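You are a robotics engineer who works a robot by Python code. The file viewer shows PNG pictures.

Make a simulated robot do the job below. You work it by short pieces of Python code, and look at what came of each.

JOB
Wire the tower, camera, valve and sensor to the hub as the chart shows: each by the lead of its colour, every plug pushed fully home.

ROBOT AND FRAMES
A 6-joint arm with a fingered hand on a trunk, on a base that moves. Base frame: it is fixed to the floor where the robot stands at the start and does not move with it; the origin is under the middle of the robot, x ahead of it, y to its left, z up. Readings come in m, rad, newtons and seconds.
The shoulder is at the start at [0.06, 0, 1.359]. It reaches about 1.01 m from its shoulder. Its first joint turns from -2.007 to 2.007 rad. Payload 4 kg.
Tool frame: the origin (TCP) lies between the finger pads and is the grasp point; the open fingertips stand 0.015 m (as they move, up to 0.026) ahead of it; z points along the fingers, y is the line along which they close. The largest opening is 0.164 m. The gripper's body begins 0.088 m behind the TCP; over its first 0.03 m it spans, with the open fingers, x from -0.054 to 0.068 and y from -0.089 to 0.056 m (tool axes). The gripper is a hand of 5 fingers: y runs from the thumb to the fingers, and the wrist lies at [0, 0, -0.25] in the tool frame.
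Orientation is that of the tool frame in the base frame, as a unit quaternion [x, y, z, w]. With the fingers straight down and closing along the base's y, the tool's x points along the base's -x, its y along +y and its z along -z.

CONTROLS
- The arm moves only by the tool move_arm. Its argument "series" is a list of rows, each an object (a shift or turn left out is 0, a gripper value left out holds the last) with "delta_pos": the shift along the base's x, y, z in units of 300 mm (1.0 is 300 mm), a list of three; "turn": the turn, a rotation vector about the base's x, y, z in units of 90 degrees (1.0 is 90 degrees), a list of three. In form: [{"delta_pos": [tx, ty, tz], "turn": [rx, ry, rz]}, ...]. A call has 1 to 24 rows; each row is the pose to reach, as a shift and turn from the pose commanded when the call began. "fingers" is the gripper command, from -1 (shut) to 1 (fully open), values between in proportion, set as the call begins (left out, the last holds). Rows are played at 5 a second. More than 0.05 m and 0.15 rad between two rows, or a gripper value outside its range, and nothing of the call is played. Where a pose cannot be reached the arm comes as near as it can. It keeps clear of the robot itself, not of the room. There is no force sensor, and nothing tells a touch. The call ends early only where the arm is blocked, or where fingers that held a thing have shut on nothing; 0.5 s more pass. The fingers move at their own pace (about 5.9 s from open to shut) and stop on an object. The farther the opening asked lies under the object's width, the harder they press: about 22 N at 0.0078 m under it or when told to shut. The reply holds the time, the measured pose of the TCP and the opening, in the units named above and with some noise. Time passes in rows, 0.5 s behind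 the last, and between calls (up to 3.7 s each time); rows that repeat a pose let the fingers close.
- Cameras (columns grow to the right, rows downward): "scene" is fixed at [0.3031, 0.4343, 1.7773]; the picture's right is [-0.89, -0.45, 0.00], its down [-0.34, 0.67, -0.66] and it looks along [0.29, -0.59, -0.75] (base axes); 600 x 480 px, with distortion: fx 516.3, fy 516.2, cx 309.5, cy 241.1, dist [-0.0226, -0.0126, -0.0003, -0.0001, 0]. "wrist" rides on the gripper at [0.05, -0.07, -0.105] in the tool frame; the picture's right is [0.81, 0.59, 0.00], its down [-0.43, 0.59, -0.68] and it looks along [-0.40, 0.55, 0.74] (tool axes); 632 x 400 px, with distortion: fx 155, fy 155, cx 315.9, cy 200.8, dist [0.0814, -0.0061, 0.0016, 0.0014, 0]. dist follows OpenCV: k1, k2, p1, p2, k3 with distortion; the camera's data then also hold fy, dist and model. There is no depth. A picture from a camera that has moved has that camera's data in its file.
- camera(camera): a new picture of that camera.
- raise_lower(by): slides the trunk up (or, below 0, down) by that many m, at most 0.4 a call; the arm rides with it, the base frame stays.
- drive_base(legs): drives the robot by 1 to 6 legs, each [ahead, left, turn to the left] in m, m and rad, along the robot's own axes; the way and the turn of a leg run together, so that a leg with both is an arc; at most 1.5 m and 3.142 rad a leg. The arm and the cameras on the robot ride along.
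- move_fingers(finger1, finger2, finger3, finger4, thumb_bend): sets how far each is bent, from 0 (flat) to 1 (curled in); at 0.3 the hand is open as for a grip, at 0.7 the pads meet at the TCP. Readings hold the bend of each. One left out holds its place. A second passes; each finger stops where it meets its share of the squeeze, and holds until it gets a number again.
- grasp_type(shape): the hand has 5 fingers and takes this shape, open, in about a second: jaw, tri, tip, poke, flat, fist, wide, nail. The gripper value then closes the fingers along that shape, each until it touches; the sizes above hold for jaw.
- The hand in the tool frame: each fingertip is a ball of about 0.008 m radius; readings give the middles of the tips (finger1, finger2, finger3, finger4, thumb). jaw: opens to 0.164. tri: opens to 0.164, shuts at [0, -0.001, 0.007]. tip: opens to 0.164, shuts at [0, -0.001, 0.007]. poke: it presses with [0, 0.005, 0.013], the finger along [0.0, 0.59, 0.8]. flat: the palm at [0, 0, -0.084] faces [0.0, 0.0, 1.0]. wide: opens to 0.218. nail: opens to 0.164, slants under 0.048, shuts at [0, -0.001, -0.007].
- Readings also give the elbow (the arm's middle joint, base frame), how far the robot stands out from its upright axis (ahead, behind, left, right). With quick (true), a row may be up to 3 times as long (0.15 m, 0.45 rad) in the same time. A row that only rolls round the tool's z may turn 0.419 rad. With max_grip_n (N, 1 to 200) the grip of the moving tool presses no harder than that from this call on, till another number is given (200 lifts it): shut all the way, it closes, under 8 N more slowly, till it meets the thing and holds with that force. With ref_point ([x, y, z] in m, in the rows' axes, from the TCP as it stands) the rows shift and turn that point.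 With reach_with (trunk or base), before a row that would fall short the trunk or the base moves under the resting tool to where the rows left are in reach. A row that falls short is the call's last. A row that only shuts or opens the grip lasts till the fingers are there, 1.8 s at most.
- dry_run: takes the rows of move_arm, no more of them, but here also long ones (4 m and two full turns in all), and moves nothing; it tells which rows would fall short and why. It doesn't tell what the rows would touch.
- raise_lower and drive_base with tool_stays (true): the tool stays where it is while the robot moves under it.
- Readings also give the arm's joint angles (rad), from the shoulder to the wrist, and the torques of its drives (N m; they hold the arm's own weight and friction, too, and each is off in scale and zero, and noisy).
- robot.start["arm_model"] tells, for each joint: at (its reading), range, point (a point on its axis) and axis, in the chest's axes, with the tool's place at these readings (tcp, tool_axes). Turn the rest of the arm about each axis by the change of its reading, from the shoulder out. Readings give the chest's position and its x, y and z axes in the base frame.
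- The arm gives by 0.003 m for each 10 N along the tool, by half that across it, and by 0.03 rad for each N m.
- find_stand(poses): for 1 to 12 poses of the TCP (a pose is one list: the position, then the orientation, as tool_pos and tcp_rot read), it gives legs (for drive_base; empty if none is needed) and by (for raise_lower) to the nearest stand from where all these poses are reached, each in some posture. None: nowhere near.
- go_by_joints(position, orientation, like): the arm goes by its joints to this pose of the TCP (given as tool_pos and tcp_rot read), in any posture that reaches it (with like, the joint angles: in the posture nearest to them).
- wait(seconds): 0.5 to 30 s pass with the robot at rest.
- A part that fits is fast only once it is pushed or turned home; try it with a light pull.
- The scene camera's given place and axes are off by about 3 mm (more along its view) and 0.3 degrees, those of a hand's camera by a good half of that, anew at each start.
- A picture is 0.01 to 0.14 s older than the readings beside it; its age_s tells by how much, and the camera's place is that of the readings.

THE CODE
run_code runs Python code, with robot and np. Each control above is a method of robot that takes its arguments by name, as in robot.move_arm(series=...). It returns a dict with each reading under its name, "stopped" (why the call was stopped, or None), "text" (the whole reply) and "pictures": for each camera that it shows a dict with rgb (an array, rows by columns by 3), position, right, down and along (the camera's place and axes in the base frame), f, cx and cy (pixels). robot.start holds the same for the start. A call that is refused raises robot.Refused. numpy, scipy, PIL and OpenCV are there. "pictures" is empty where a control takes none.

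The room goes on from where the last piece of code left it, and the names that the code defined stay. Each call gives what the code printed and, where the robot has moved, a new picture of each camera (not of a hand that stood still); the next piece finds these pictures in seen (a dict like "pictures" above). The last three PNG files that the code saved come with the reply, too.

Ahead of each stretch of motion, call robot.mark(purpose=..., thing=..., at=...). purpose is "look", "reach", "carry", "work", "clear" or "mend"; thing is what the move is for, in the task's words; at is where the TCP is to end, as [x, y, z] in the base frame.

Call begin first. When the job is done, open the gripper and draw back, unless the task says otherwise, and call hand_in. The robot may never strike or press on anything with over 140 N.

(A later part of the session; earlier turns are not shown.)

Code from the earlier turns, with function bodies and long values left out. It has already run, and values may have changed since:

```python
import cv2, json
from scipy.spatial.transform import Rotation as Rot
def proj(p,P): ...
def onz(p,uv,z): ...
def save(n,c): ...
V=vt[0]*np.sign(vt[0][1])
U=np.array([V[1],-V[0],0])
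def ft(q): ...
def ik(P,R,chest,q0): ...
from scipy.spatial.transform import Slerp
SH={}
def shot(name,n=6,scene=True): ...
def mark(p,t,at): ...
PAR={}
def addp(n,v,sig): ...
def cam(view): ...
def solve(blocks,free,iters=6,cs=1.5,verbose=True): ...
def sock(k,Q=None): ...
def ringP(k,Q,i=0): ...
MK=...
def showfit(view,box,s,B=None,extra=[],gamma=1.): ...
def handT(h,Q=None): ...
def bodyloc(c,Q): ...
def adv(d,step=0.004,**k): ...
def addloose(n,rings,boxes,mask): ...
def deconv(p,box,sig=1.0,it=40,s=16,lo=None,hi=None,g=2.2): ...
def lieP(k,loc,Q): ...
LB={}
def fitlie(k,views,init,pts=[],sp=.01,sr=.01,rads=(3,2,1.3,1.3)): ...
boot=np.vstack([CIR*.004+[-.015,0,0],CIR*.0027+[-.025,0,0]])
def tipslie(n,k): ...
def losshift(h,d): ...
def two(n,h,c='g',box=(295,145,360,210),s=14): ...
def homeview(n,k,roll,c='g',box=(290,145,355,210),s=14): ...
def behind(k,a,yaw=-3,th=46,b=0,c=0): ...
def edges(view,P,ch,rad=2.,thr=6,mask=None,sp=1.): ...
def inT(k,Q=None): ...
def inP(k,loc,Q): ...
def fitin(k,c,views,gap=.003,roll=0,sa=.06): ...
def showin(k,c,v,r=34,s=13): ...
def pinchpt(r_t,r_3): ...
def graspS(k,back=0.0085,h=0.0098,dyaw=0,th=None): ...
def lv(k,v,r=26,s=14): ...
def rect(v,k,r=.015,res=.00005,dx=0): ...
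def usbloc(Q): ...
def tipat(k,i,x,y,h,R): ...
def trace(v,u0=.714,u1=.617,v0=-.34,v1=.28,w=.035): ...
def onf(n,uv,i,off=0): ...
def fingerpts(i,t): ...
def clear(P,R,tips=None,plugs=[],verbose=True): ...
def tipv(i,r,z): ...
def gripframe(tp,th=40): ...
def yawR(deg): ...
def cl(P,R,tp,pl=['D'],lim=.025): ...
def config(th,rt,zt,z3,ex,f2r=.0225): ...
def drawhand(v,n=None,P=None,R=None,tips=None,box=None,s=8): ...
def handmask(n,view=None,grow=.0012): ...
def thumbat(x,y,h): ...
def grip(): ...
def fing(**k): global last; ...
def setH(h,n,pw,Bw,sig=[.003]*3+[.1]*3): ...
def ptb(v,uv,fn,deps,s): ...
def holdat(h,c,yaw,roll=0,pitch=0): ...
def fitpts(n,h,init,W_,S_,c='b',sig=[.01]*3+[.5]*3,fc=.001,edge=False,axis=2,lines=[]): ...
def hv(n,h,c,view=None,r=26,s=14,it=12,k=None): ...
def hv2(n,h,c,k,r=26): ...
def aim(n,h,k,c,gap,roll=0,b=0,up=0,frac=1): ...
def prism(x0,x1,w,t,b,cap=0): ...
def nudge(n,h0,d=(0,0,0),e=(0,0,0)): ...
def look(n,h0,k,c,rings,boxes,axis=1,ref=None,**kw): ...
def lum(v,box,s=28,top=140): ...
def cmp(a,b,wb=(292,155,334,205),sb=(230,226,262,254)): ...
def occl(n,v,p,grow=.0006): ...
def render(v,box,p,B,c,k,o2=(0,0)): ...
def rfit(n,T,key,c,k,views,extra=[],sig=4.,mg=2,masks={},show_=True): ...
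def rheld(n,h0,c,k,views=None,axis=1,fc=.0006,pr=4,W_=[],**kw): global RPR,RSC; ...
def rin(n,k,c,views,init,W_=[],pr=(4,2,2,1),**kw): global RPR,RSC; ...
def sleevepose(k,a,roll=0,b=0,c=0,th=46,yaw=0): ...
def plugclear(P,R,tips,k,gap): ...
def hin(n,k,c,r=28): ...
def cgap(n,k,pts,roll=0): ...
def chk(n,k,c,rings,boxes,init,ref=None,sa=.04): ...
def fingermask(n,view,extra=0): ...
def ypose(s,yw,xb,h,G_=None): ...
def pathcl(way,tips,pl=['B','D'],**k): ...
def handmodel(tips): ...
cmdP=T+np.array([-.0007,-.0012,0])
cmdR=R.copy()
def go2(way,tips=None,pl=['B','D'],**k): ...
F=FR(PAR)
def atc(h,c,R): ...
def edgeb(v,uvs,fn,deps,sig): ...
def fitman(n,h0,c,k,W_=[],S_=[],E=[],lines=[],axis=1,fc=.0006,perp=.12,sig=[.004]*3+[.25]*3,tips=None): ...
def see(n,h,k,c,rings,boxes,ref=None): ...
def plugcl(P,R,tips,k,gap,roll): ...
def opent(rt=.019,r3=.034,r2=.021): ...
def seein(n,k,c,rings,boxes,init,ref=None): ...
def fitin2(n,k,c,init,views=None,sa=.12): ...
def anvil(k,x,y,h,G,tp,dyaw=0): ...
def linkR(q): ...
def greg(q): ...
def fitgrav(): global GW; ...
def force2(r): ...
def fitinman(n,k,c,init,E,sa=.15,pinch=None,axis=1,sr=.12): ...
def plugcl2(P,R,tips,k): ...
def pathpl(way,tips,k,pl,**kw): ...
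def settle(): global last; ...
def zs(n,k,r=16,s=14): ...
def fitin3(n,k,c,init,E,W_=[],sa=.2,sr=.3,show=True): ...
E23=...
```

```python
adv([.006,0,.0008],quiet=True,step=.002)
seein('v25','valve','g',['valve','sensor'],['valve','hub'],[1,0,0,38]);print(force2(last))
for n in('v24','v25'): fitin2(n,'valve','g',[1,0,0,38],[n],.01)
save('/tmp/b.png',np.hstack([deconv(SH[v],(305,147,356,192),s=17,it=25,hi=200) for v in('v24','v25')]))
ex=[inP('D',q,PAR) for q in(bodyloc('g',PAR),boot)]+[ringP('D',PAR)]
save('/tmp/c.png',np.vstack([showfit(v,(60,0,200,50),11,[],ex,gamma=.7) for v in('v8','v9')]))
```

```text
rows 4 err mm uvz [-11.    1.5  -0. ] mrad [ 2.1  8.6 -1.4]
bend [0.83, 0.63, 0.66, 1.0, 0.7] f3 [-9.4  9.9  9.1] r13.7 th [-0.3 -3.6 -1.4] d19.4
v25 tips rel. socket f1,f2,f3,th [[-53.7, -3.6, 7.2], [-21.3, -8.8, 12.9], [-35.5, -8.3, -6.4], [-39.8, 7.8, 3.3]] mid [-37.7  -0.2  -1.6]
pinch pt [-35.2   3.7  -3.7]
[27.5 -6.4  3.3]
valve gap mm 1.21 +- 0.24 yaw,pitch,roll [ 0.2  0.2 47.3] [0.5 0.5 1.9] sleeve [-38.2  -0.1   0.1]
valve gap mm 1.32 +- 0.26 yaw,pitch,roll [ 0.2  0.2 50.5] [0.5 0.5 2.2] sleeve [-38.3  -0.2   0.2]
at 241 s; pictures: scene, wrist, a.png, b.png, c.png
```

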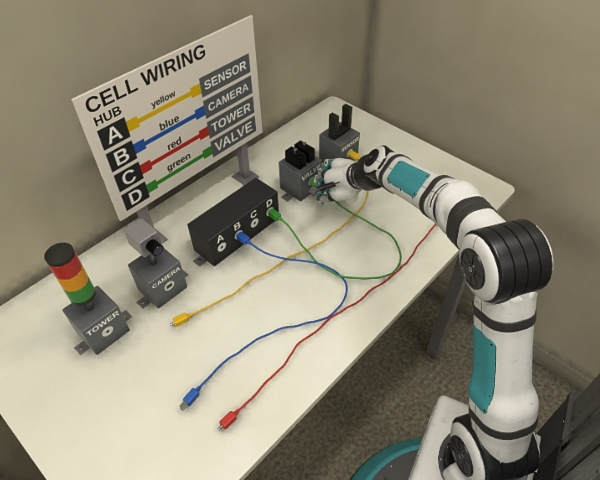

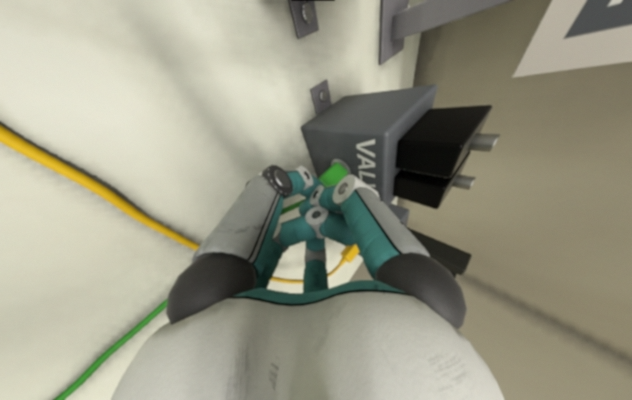

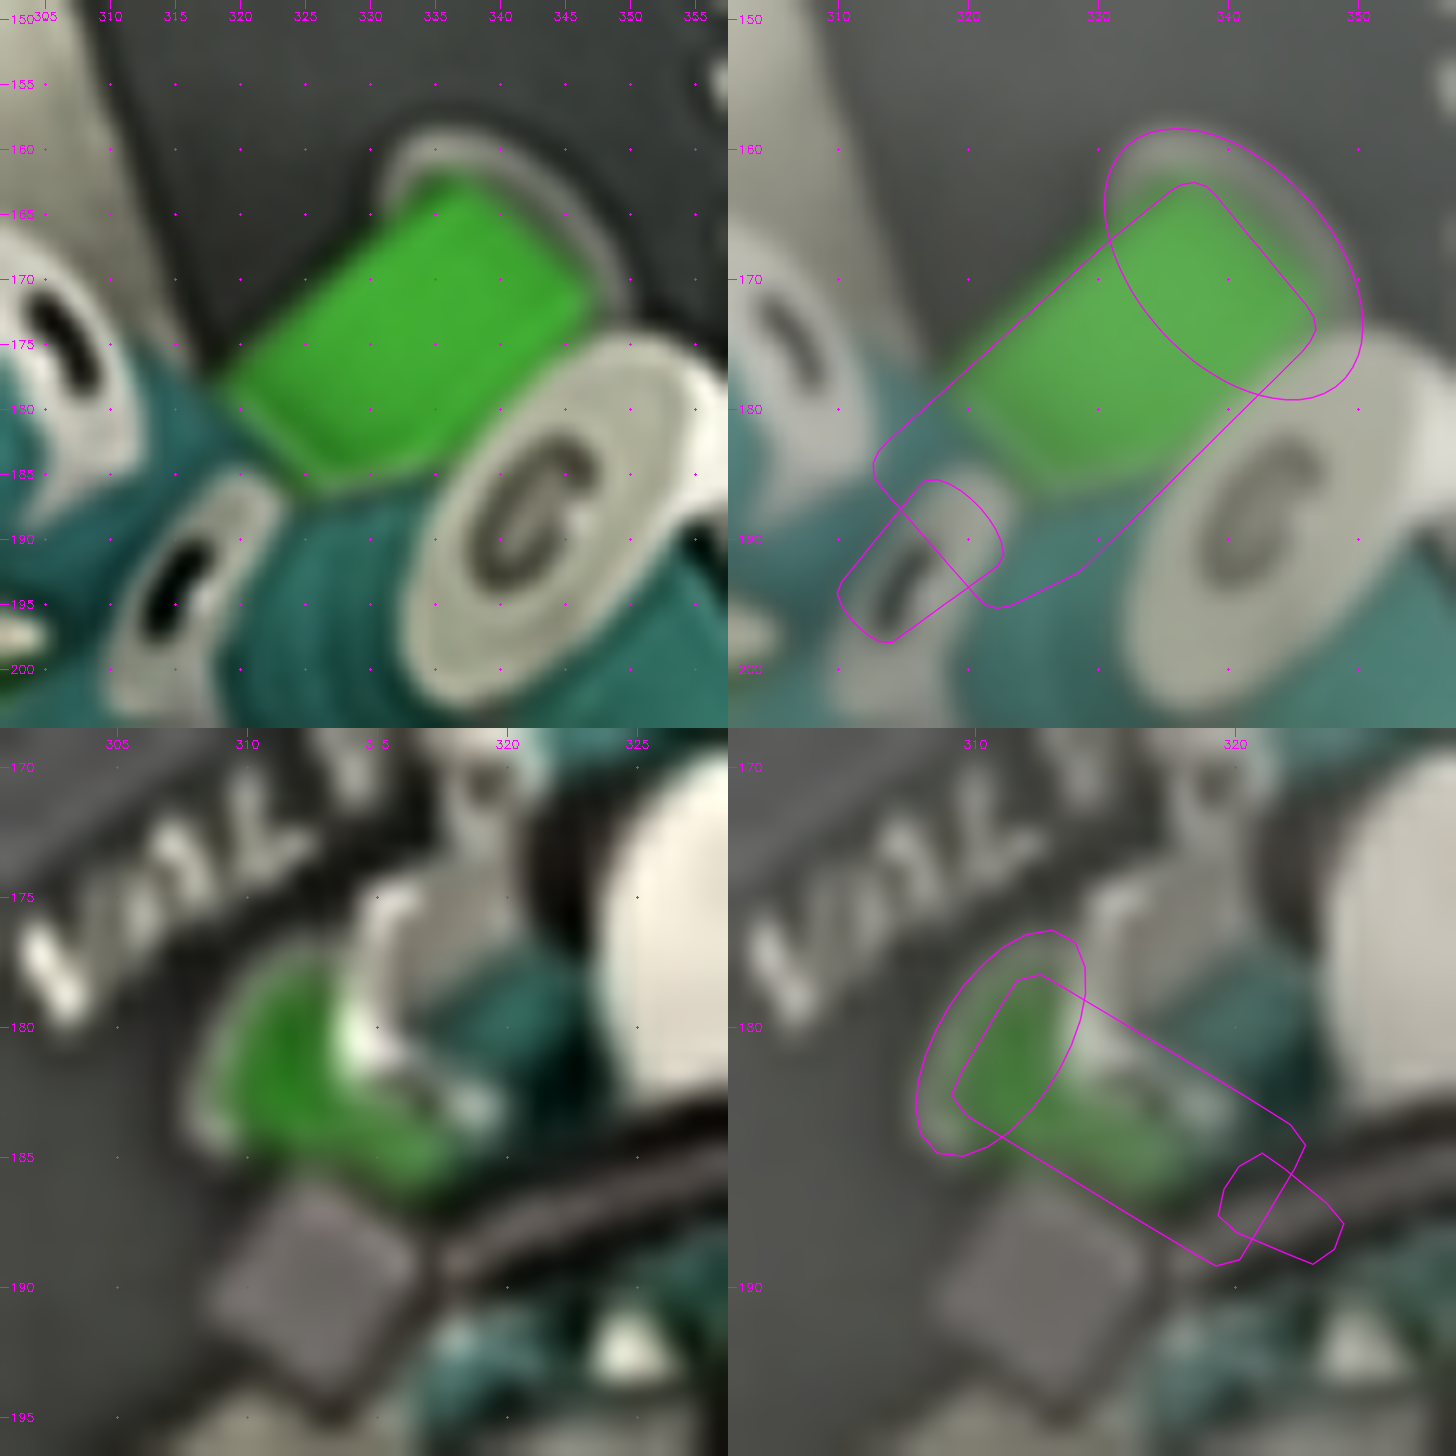

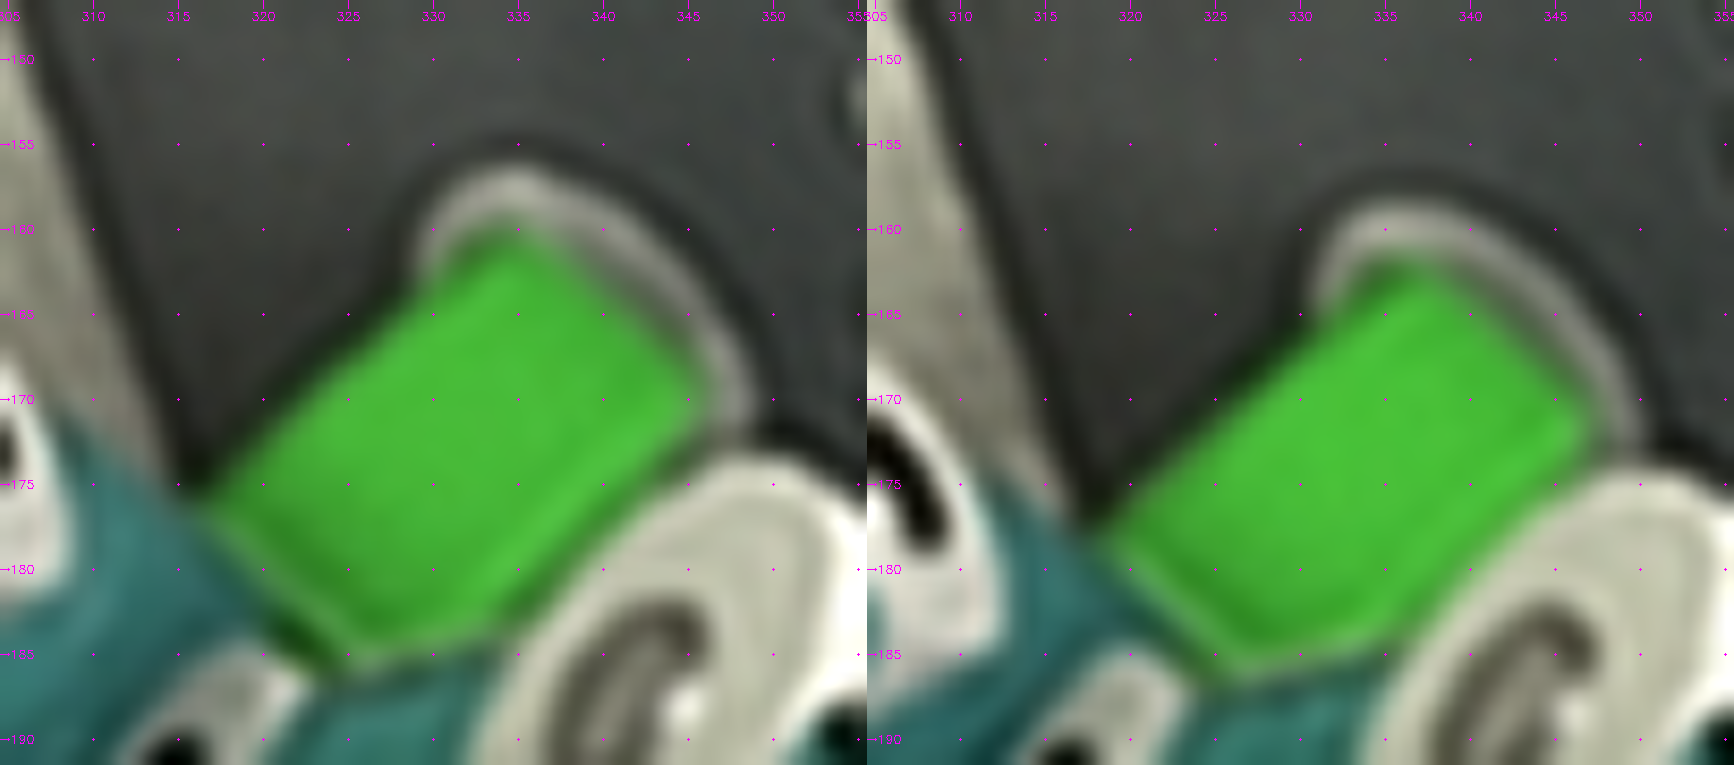

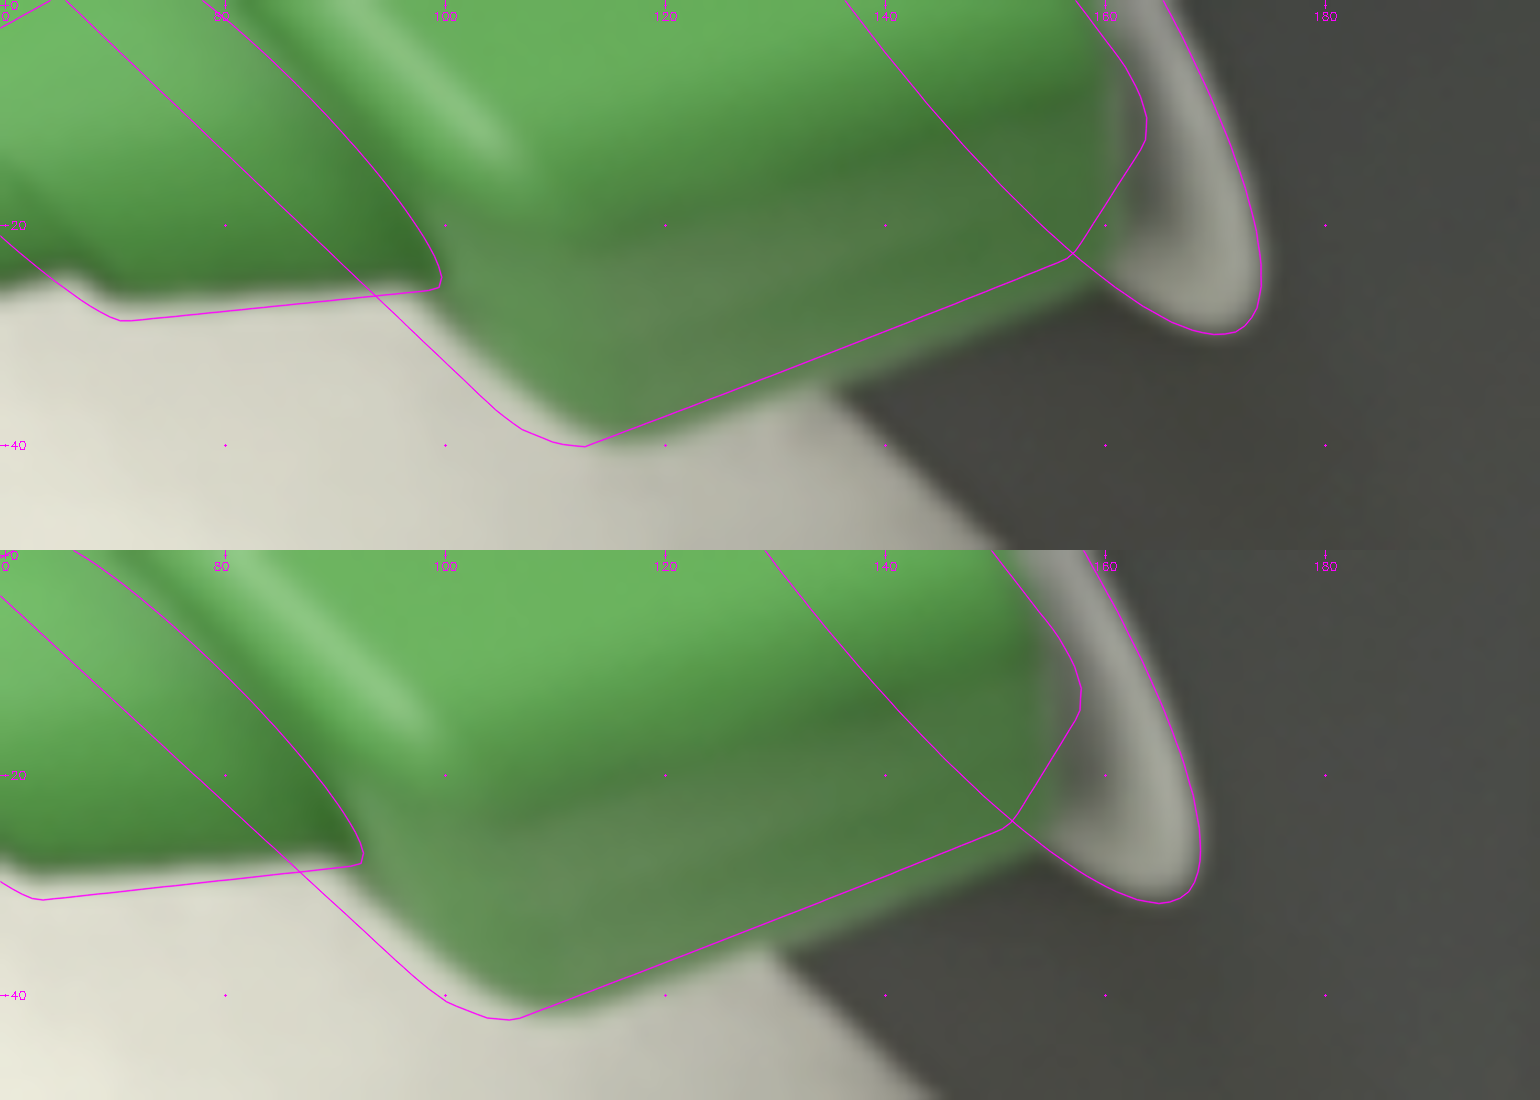

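```python
adv([-.0185,-.001,.002],quiet=True,step=.004)
seein('v26','valve','g',['valve','sensor'],['valve','hub'],[1,0,0,40]);print(force2(last))
fitin2('v26','valve','g',[1,0,0,40],['v26'],.01)
for uv in((178,321),(191,397),(229,419),(441,216)): print(uv,onz(cam('v26_s'),np.array(uv,float),.8683)@np.array([U,V]).T)
save('/tmp/b.png',np.hstack([deconv(SH['v26_s'],(x-18,y-18,x+18,y+18),s=15,it=3) for x,y in((178,321),(191,397),(229,419))]))
```

```text
rows 5 err mm uvz [ 1.7 -1.3  0.4] mrad [-4.9  1.1 -5.3]
bend [0.82, 0.63, 0.67, 1.0, 0.7] f3 [-6.9  8.9  8.3] r11.3 th [ 0.7 -5.9 -1.1] d19.1
v26 tips rel. socket f1,f2,f3,th [[-58.2, -5.9, 8.2], [-26.7, -12.9, 14.7], [-39.9, -10.6, -2.8], [-44.7, 6.3, 4.7]] mid [-42.3  -2.1   0.9]
pinch pt [-40.4  -0.4  -2.1]
[-3.8 -0.8  1.3]
valve gap mm 1.86 +- 0.28 yaw,pitch,roll [ 0.5  0.4 46.3] [0.5 0.5 1.9] sleeve [-38.9  -0.4   0.3]
(178, 321) [0.76181185 0.24686898]
(191, 397) [0.61263185 0.33495048]
(229, 419) [0.52935383 0.31589046]
(441, 216) [ 0.52388768 -0.37236976]
at 242 s; pictures: scene, wrist, a.png, b.png
```

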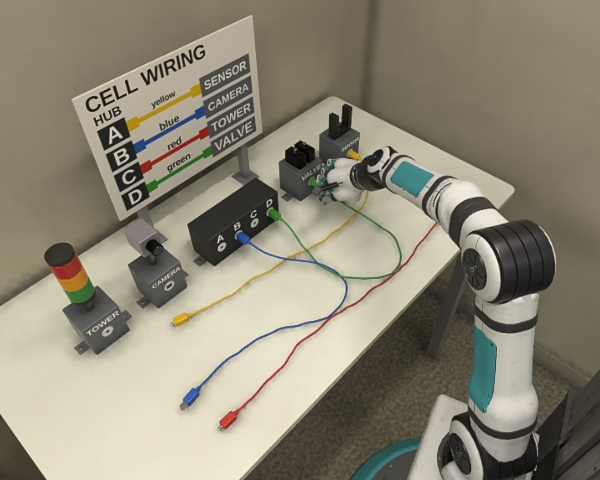

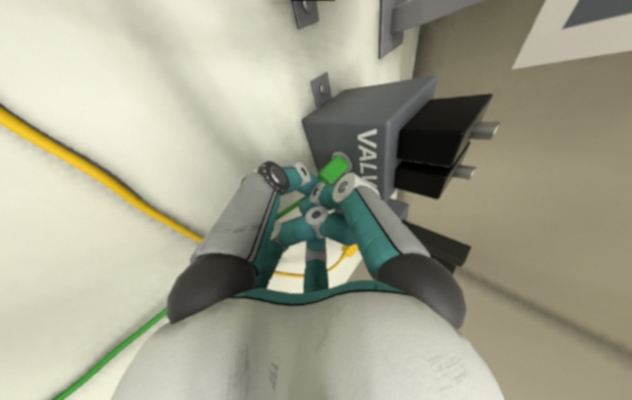

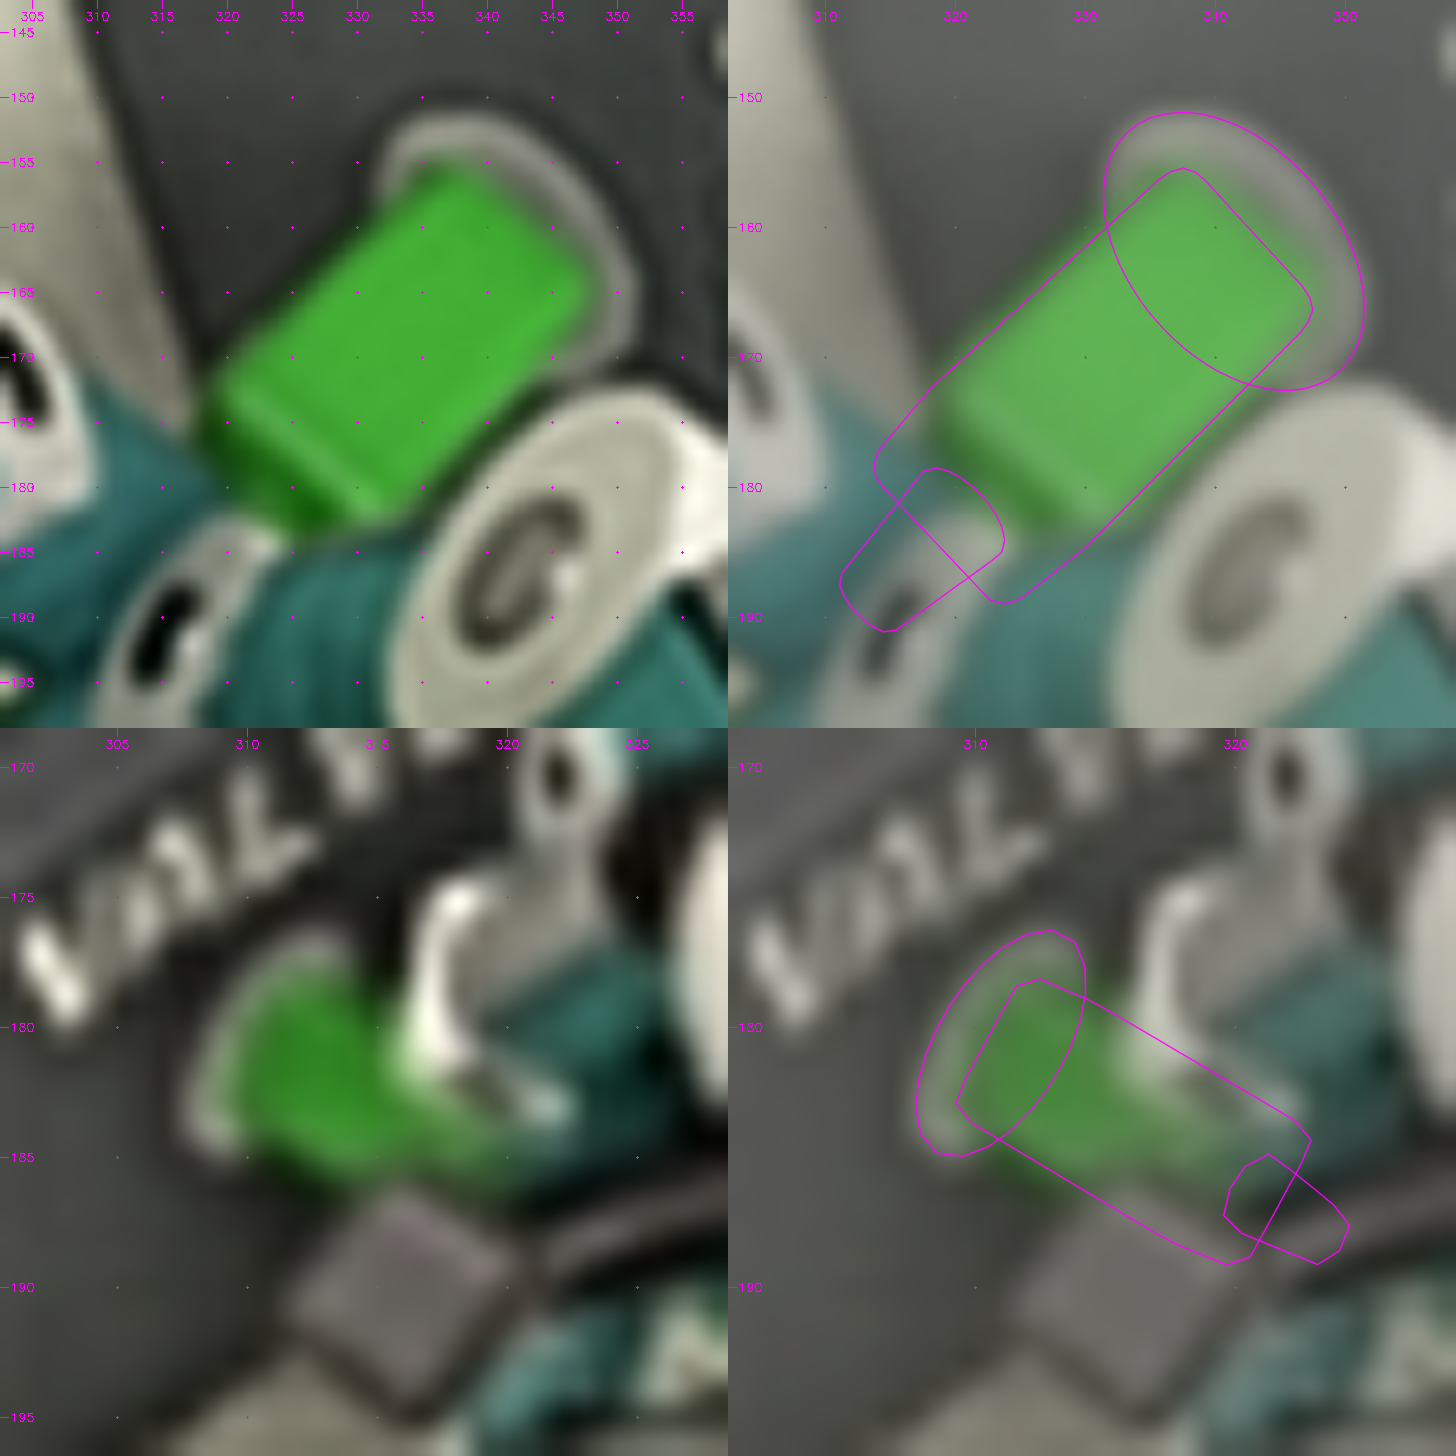

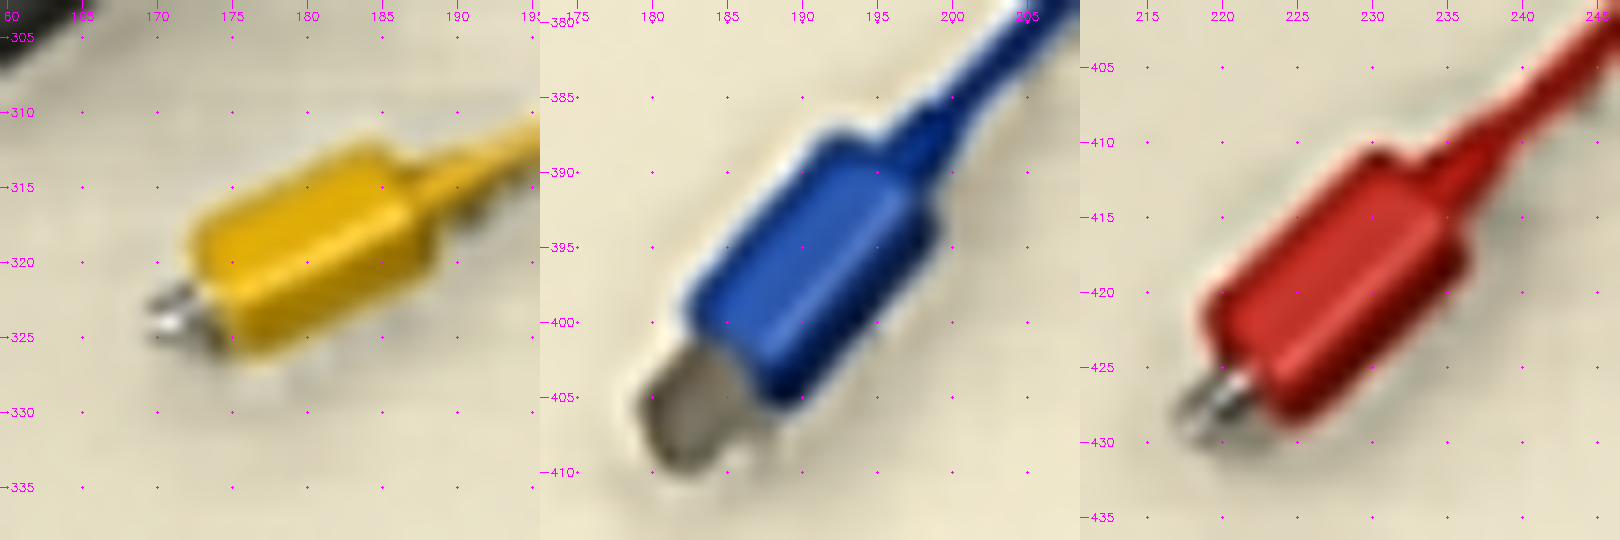

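```python
def fitlie2(k,v,init,uvs,pts=[],sig=.25):
    key='L'+k;addp(key,init,[.02,.02,.4,.005,.005]);c=k[0]
    B0=[edgeb(v,uvs,lambda Q:lieP(k,bodyloc(c,Q),Q),[key],sig)]+[ptb(v,uv,lambda Q,x=x:lieP(k,np.array(x)/1e3,Q),[key],s) for uv,x,s in pts]
    sd=solve(B0,[key],10,cs=3.,verbose=False)[key];d=PAR[key];LB[k]=[]
    print(k,(d[:2]*1e3).round(1),np.degrees(d[2:]).round(1),(sd[:2]*1e3).round(2),np.degrees(sd[2]).round(1),[b[0](PAR).round(1).tolist() for b in B0])
fitlie2('yL','v26_s',[.762,.243,np.radians(80),0,0],[(173.5,317.2),(178,314.7),(183,312.3),(188.3,318.5),(187.5,321.5),(183,324),(178,326.2),(172.3,320)],[((170.8,323.8),(22.25,0,0),.4),((192,314),(-25,0,0),.8)])
L1=PAR['LyL'].copy();MK['v26_s']=None
fitlie('yL',['v26_s'],L1);PAR['LyL']=(PAR['LyL']+L1)/2
save('/tmp/a.png',lv('yL','v26_s',18,20))
tpa,m,G,r3=config(48,.001,.0035,.0095,3,.0215);tpo=tpa.copy();tpo[2]=tipv(2,.0349,.007);tpo[4]=tipv(4,0,.0016)
Pg,Rg_=anvil('yL',-.0085,.0163,.0105,G,tpo);print(cl(Pg,Rg_,tpo,['B','D'],.05))
ch=np.array(last['chest position'])
for q0 in([0,.4,0,1.6,1,.9,-2],[0,.4,0,1.6,-1,-.9,1]):
    q,e=ik(Pg,Rg_,ch,q0);print(q.round(2),round(e,4))
tph=np.array(SH['v3']['r']['fingertips'])
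for ro in(0,10,20,30):
    for pt in(0,-18):
        a_,B_=handT('Hv3');Rp=F@Rot.from_euler('XY',[ro,pt],degrees=True).as_matrix()@B_.T;mid=(tph[2]+tph[4])/2
        for x in(-.035,-.017):
            Pp=sock('A')+F@[x,0,0]-Rp@mid;q,e=ik(Pp,Rp,ch,last['joint angles'])
            if (pt==0)==(x<-.03): print(ro,pt,x,q.round(2),round(e,4),cl(Pp,Rp,tph,['B','D']))
```

```text
yL [761.2 240.9] [74.1 -0.   0. ] [0.29 0.35] 1.5 [[0.7, 1.9, 1.9, -0.5, 1.1, 2.2, 1.4, 0.3], [-1.0, 0.9], [-0.4, -0.1]]
yL [761.1 239.8] yaw,pitch,roll [73.9  0.   0. ] sd [0.32 0.41] [2.2 0.6 0.6] []
{'table': (1.3, 'th'), 'camera': (28.4, 'f3'), 'cameratop': (38.1, 'f3')}
[ 0.24  0.26  0.    1.95  1.24  0.74 -1.1 ] 0.0
[ 0.24  0.25  0.    1.95 -1.91 -0.74  2.04] 0.0
0 0 -0.035 [ 0.05  0.15  0.    1.99  1.88 -0.48 -0.85] 0.0 {'hub': (11.9, 'f2'), 'plugB': (13.3, 'f3')}
0 -18 -0.017 [ 0.04  0.21  0.    2.11  1.01 -0.61  0.08] 0.0 {'table': (20.8, 'th'), 'hub': (-0.9, 'f2'), 'plugB': (10.4, 'f3')}
10 0 -0.035 [ 0.11  0.12  0.    2.   -1.03  0.35  2.17] 0.0 {'hub': (11.9, 'f2'), 'plugB': (11.1, 'f3')}
10 -18 -0.017 [ 0.08  0.18  0.    2.11  0.98 -0.49  0.24] 0.0 {'table': (24.7, 'f4'), 'hub': (-0.9, 'f2'), 'plugB': (8.8, 'f3')}
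20 0 -0.035 [ 0.18  0.1   0.    2.   -0.61  0.24  1.85] 0.0 {'hub': (11.9, 'f2'), 'plugB': (10.0, 'f3')}
20 -18 -0.017 [ 0.12  0.15  0.    2.12  0.89 -0.38  0.46] 0.0 {'hub': (-0.9, 'f2'), 'plugB': (7.9, 'f3')}
30 0 -0.035 [0.25 0.09 0.   2.   0.16 0.19 1.17] 0.0 {'hub': (11.9, 'f2'), 'plugB': (9.5, 'f3')}
30 -18 -0.017 [ 0.17  0.13  0.    2.12  0.67 -0.29  0.79] 0.0 {'hub': (-0.9, 'f2'), 'plugB': (7.8, 'f3')}
at 242 s; pictures: a.png
```

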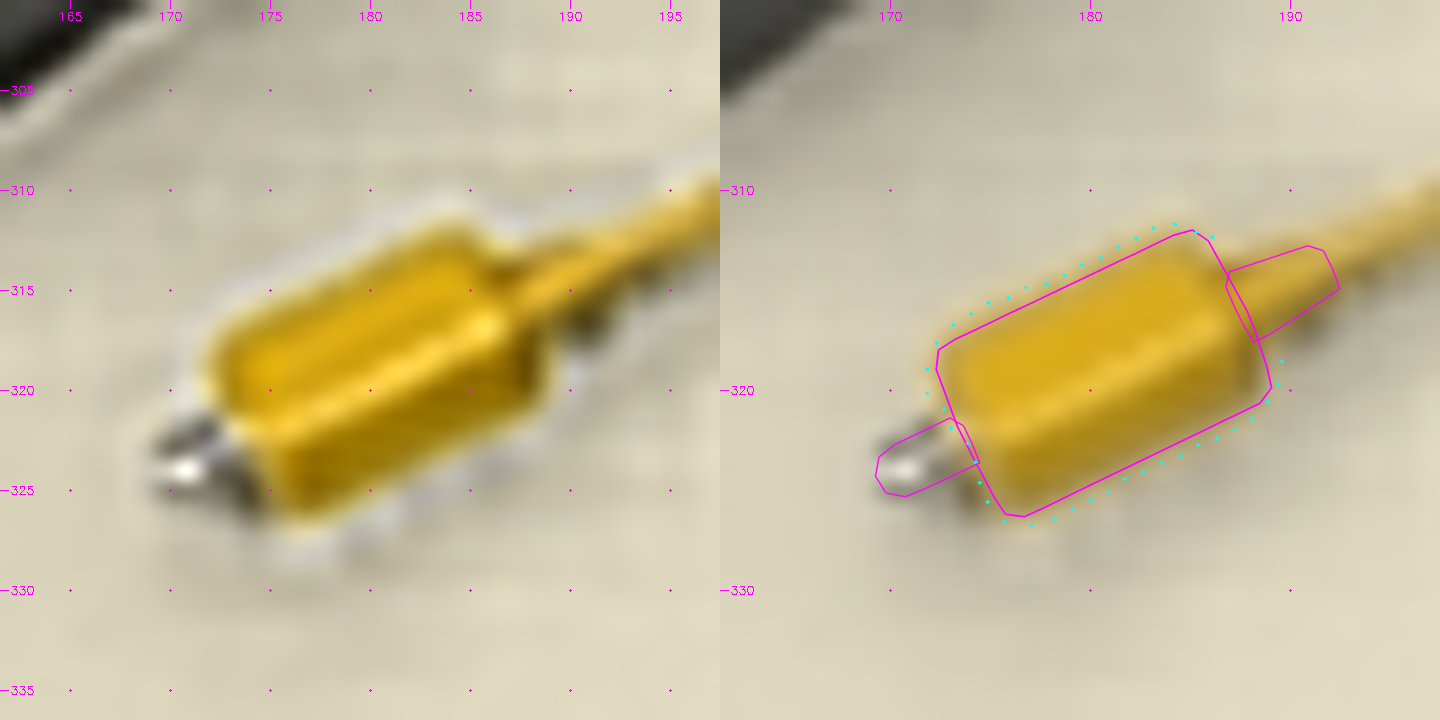

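```python
print(last['trunk travel left (down, up)'])
for ro in(40,50,60):
    q=np.array([.3,.1,0,2,1,.3,.3])
    for pt,x in((0,-.035),(-9,-.034),(-18,-.033),(-18,-.017)):
        a_,B_=handT('Hv3');Rp=F@Rot.from_euler('XY',[ro,pt],degrees=True).as_matrix()@B_.T;mid=(tph[2]+tph[4])/2
        Pp=sock('A')+F@[x,0,0]-Rp@mid;q,e=ik(Pp,Rp,ch,q);print(ro,pt,x,q.round(2),round(e,4),cl(Pp,Rp,tph,['B','D']))
for ro in(0,10,20,30):
    Pp,Rp=sleevepose('A',-32,ro);q,e=ik(Pp,Rp,ch,[.3,.1,0,2,1,.3,.3]);print('sl',ro,q.round(2),cl(Pp,Rp,SH['v21']['r']['fingertips'],['B']))
w1=(cmdP+F@[-.008,.002,.018],cmdR,.012)
sl=Slerp([0,1],Rot.from_matrix([cmdR,Rg_]))
w2=(ft([.735,-.13,.975]),sl(.25).as_matrix());w3=(ft([.725,.08,.975]),sl(.75).as_matrix());w4=(Pg+[0,0,.024],Rg_)
way=[w1,w2,w3,w4]
pathcl(way+[(Pg,Rg_)],tpo,['valve','B','D'],step=.04,rstep=.11)
```

```text
[-0.427, 0.563]
40 0 -0.035 [0.31 0.1  0.   2.01 0.86 0.26 0.58] 0.0 {'hub': (11.9, 'f2'), 'plugB': (9.7, 'f3')}
40 -9 -0.034 [ 0.27  0.08  0.    2.1   1.95  0.08 -0.44] 0.0 {'hub': (13.4, 'f2'), 'plugB': (11.6, 'f3')}
40 -18 -0.033 [ 0.27  0.08  0.    2.16  2.86  0.2  -1.31] 0.0212 {'hub': (15.1, 'f2'), 'plugB': (13.4, 'f3')}
40 -18 -0.017 [ 0.27  0.12  0.    2.11  2.86  0.19 -1.31] 0.0207 {'hub': (-0.9, 'f2'), 'plugB': (8.4, 'f3')}
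50 0 -0.035 [0.38 0.11 0.   2.01 1.22 0.38 0.32] 0.0 {'table': (24.2, 'f3'), 'hub': (11.9, 'f2'), 'plugB': (10.6, 'f3')}
50 -9 -0.034 [ 0.33  0.08  0.    2.1   1.82  0.23 -0.2 ] 0.0 {'table': (24.5, 'f3'), 'hub': (13.4, 'f2'), 'plugB': (12.8, 'f3')}
50 -18 -0.033 [ 0.27  0.08  0.    2.17  2.86  0.24 -1.15] 0.0009 {'table': (23.2, 'f3'), 'hub': (15.1, 'f2'), 'plugB': (15.1, 'f3')}
50 -18 -0.017 [ 0.27  0.12  0.    2.12  2.86  0.24 -1.15] 0.0003 {'table': (23.2, 'f3'), 'hub': (-0.9, 'f2'), 'plugB': (9.7, 'f3')}
60 0 -0.035 [0.44 0.14 0.   2.02 1.43 0.52 0.22] 0.0 {'table': (22.6, 'f3'), 'hub': (11.9, 'f2'), 'plugB': (12.0, 'f2')}
60 -9 -0.034 [ 0.38  0.1   0.    2.11  1.84  0.38 -0.1 ] 0.0 {'table': (21.3, 'f3'), 'hub': (13.4, 'f2'), 'plugB': (11.9, 'f2')}
60 -18 -0.033 [ 0.31  0.09  0.    2.18  2.53  0.32 -0.69] 0.0 {'table': (19.9, 'f3'), 'hub': (15.1, 'f2'), 'plugB': (11.8, 'f2')}
60 -18 -0.017 [ 0.31  0.13  0.    2.13  2.51  0.31 -0.68] 0.0 {'table': (19.9, 'f3'), 'hub': (-0.9, 'f2'), 'plugB': (11.6, 'f3')}
sl 0 [ 0.24  0.11  0.    1.96 -0.12  0.27  1.41] {'hub': (9.4, 'f2'), 'plugB': (9.2, 'f3')}
sl 10 [0.31 0.11 0.   1.97 0.51 0.29 0.88] {'hub': (9.4, 'f2'), 'plugB': (7.9, 'f3')}
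sl 20 [0.38 0.13 0.   1.97 0.96 0.38 0.53] {'hub': (9.4, 'f2'), 'plugB': (7.4, 'f3')}
sl 30 [0.44 0.15 0.   1.98 1.23 0.5  0.36] {'hub': (9.4, 'f2'), 'plugB': (2.9, 'f2')}
{'plugvalve': (-0.1, 'th', 0), 'cameratop': (17.7, 'f3', 15), 'table': (1.3, 'th', 17)}
18 rows min [ 0.24  0.    0.    1.76  0.75  0.51 -1.1 ] max [0.84 0.26 0.   1.98 1.24 0.85 0.14] maxstep 0.11 err 0.0
at 242 s; pictures: none, as the robot has not moved
```

```python
mark('clear','green plug in the valve',w1[0])
fing(thumb_bend=.63,finger3=.575,finger2=.635)
mark('reach','yellow lead plug for hub socket A',Pg)
go2(way,step=.04,rstep=.11)
shot('a0');addloose('a0',['tower'],['tower'],handmask('a0')|MK['g39']);print(PAR['Ta0']*1e3)
L0=PAR['LyL'].copy();MK['a0']=fingermask('a0','a0');im0=lv('yL','a0',30,12)
fitlie('yL',['a0'],L0);tipslie('a0','yL')
save('/tmp/a.png',np.vstack([im0,lv('yL','a0',30,12)]))
o=[]
for k,c,ro in(('valve','g',42),('sensor','y',60),('D','g',20),('B','b',0)):
    addp('I'+k,[.001,0,0,np.radians(ro)],.1);x,y=proj(cam('a0_s'),inP(k,np.array([.002,0,0]),PAR))[0].astype(int)
    o.append(showfit('a0_s',(x-14,y-14,x+14,y+14),15,[],[inP(k,q,PAR) for q in(bodyloc(c,PAR),boot)]+[ringP(k,PAR)],gamma=.8))
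save('/tmp/b.png',np.hstack(o))
```

```text
t 243.2 None bend [0.82, 0.63, 0.6, 1.0, 0.62] f3 [-16.6  22.6   6.9] r28.0 th [ -0.5 -21.8   4.9] d47.3
16 rows min [ 0.24  0.    0.    1.76  0.75  0.51 -1.03] max [0.84 0.26 0.   1.98 1.18 0.85 0.15] maxstep 0.14 err 0.0
 rows 16 err mm uvz [ 0.6 -2.6  0.4] mrad [ 1.4  1.  -3.9]
[-1.23906454 -0.00459921  0.13336002  0.50460712 -0.34082396 -0.14808604]
yL [762.3 239.9] yaw,pitch,roll [73.1  0.   0. ] sd [0.41 0.23] [2.1 0.6 0.6] []
tips in plug f1,f2,f3,th [[-27.0, 12.8, 32.5], [4.6, 9.3, 42.2], [-13.0, -17.8, 29.7], [-13.0, 32.5, 11.5]]
at 248 s; pictures: scene, wrist, a.png, b.png
```

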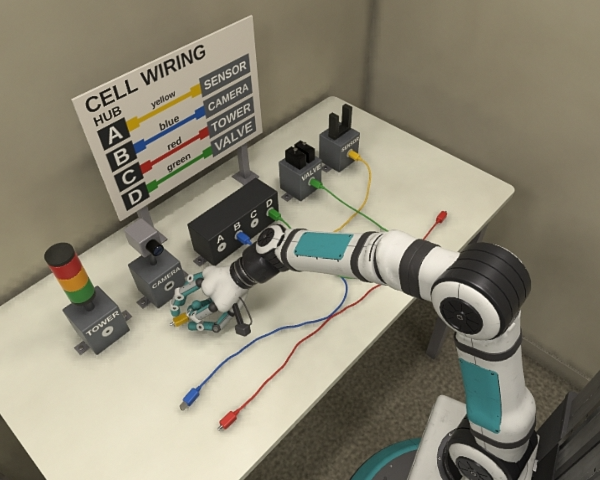

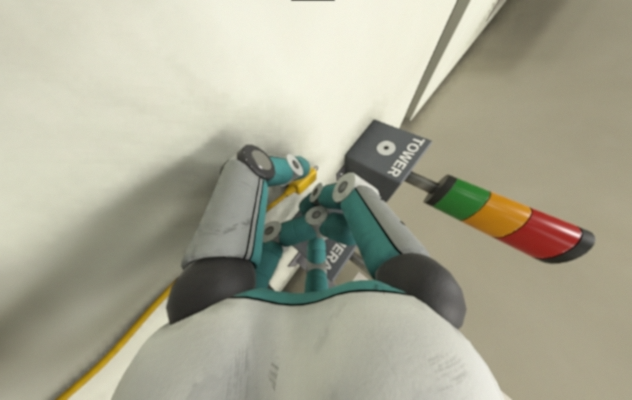

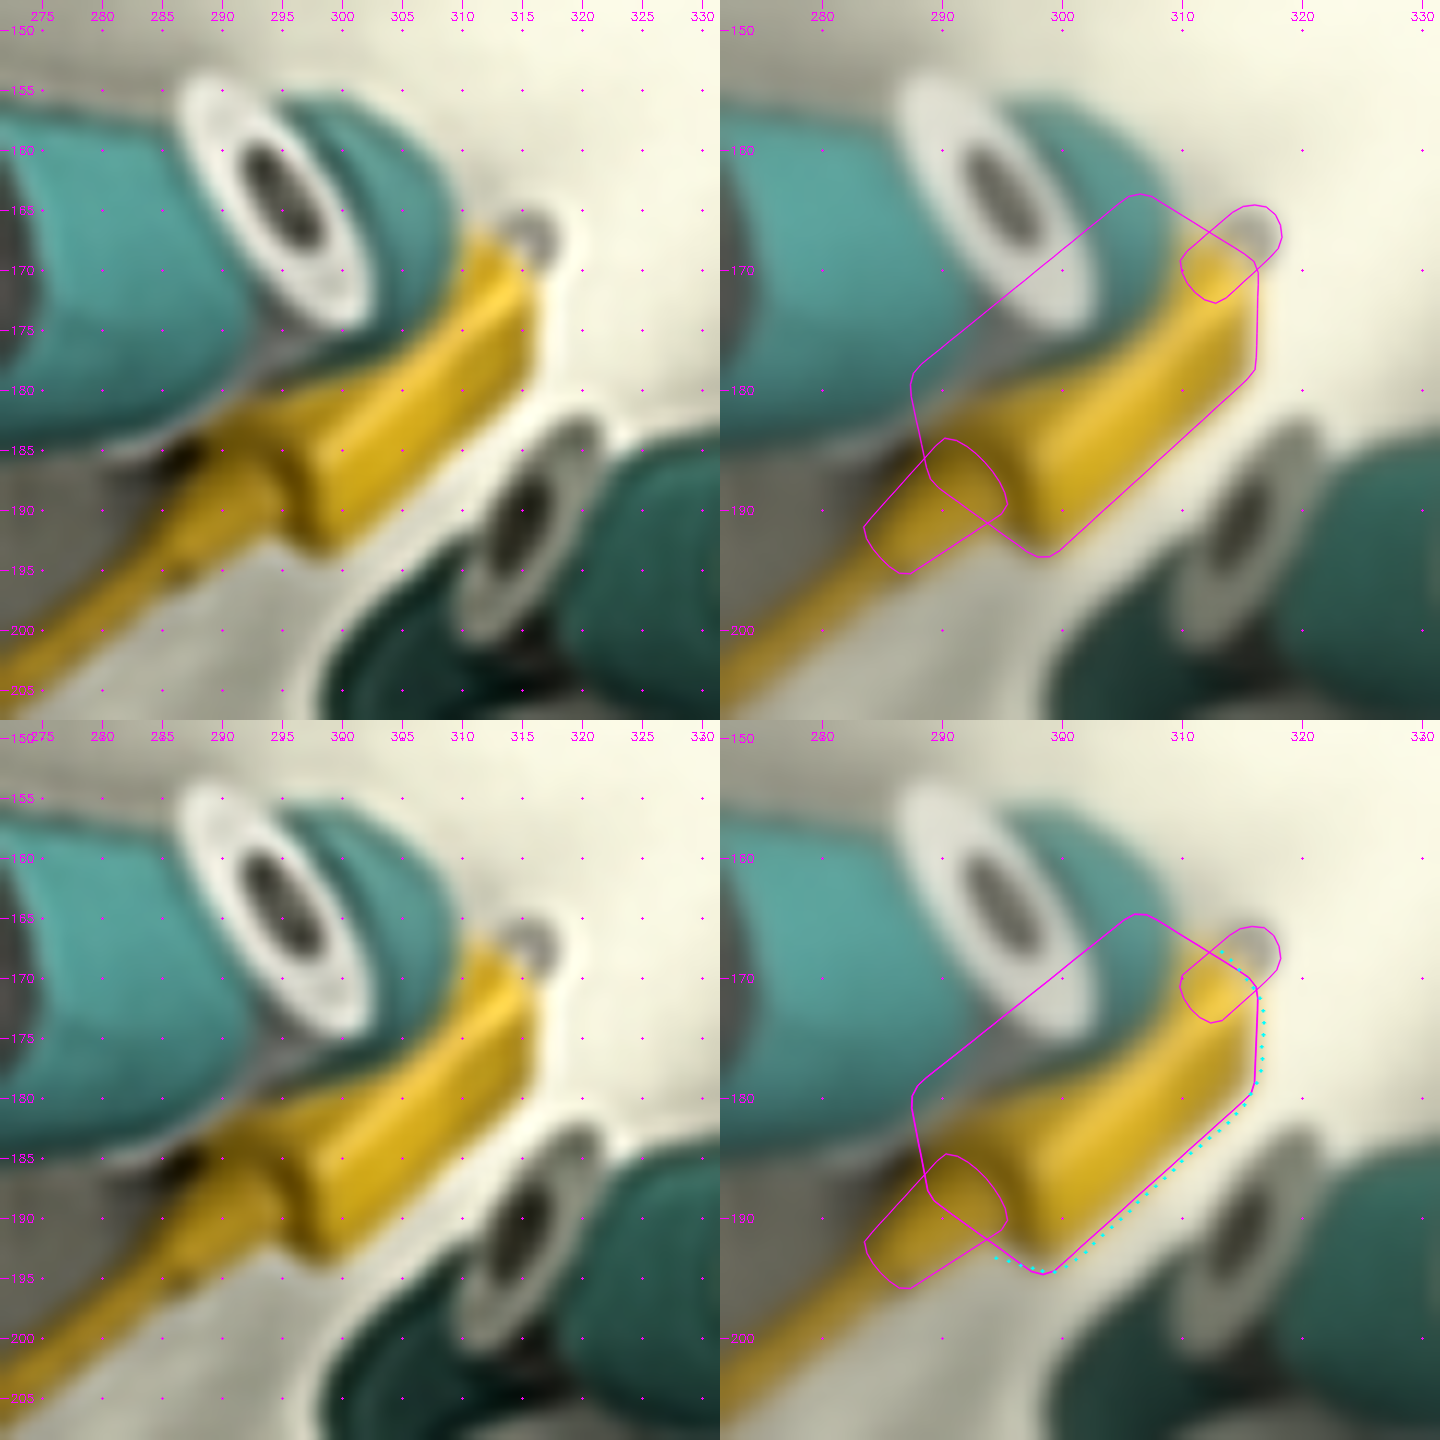

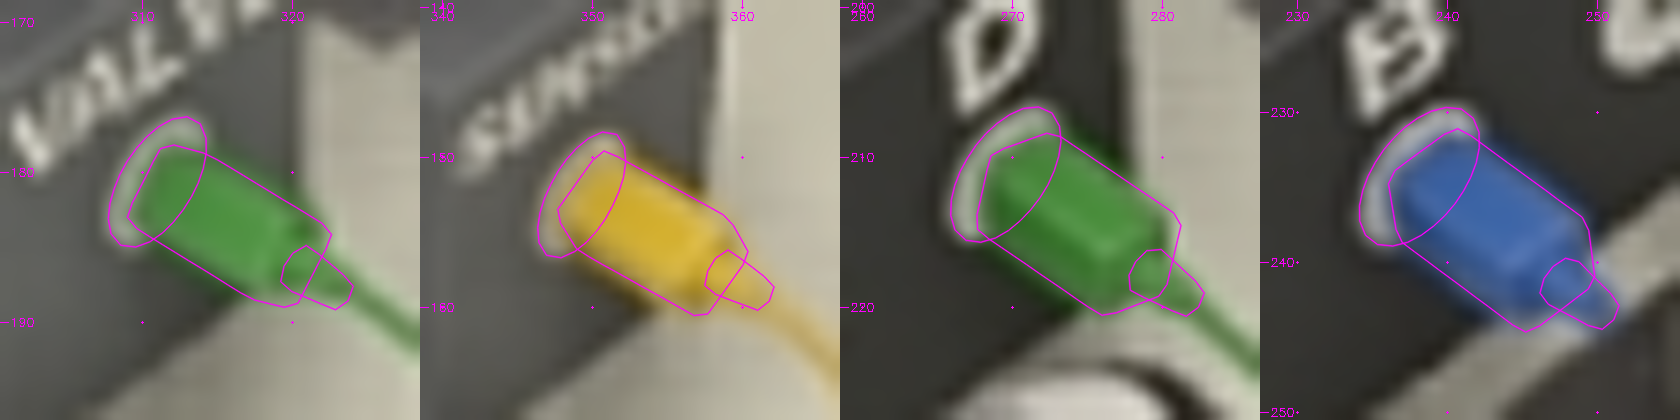

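```python
import inspect
print(SH['a0'].keys())
save('/tmp/a.png',cv2.resize(SH['a0_s']['rgb'].astype(np.uint8),None,fx=2,fy=2,interpolation=cv2.INTER_CUBIC))
save('/tmp/b.png',cv2.resize(SH['a0']['rgb'].astype(np.uint8),None,fx=2,fy=2,interpolation=cv2.INTER_CUBIC))
```

```text
dict_keys(['position', 'right', 'down', 'along', 'f', 'cx', 'cy', 'fy', 'dist', 'model', 'age_s', 'rgb', 'rgbf', 'reps', 'r', 'TR', 'TP'])
at 248 s; pictures: a.png, b.png
```

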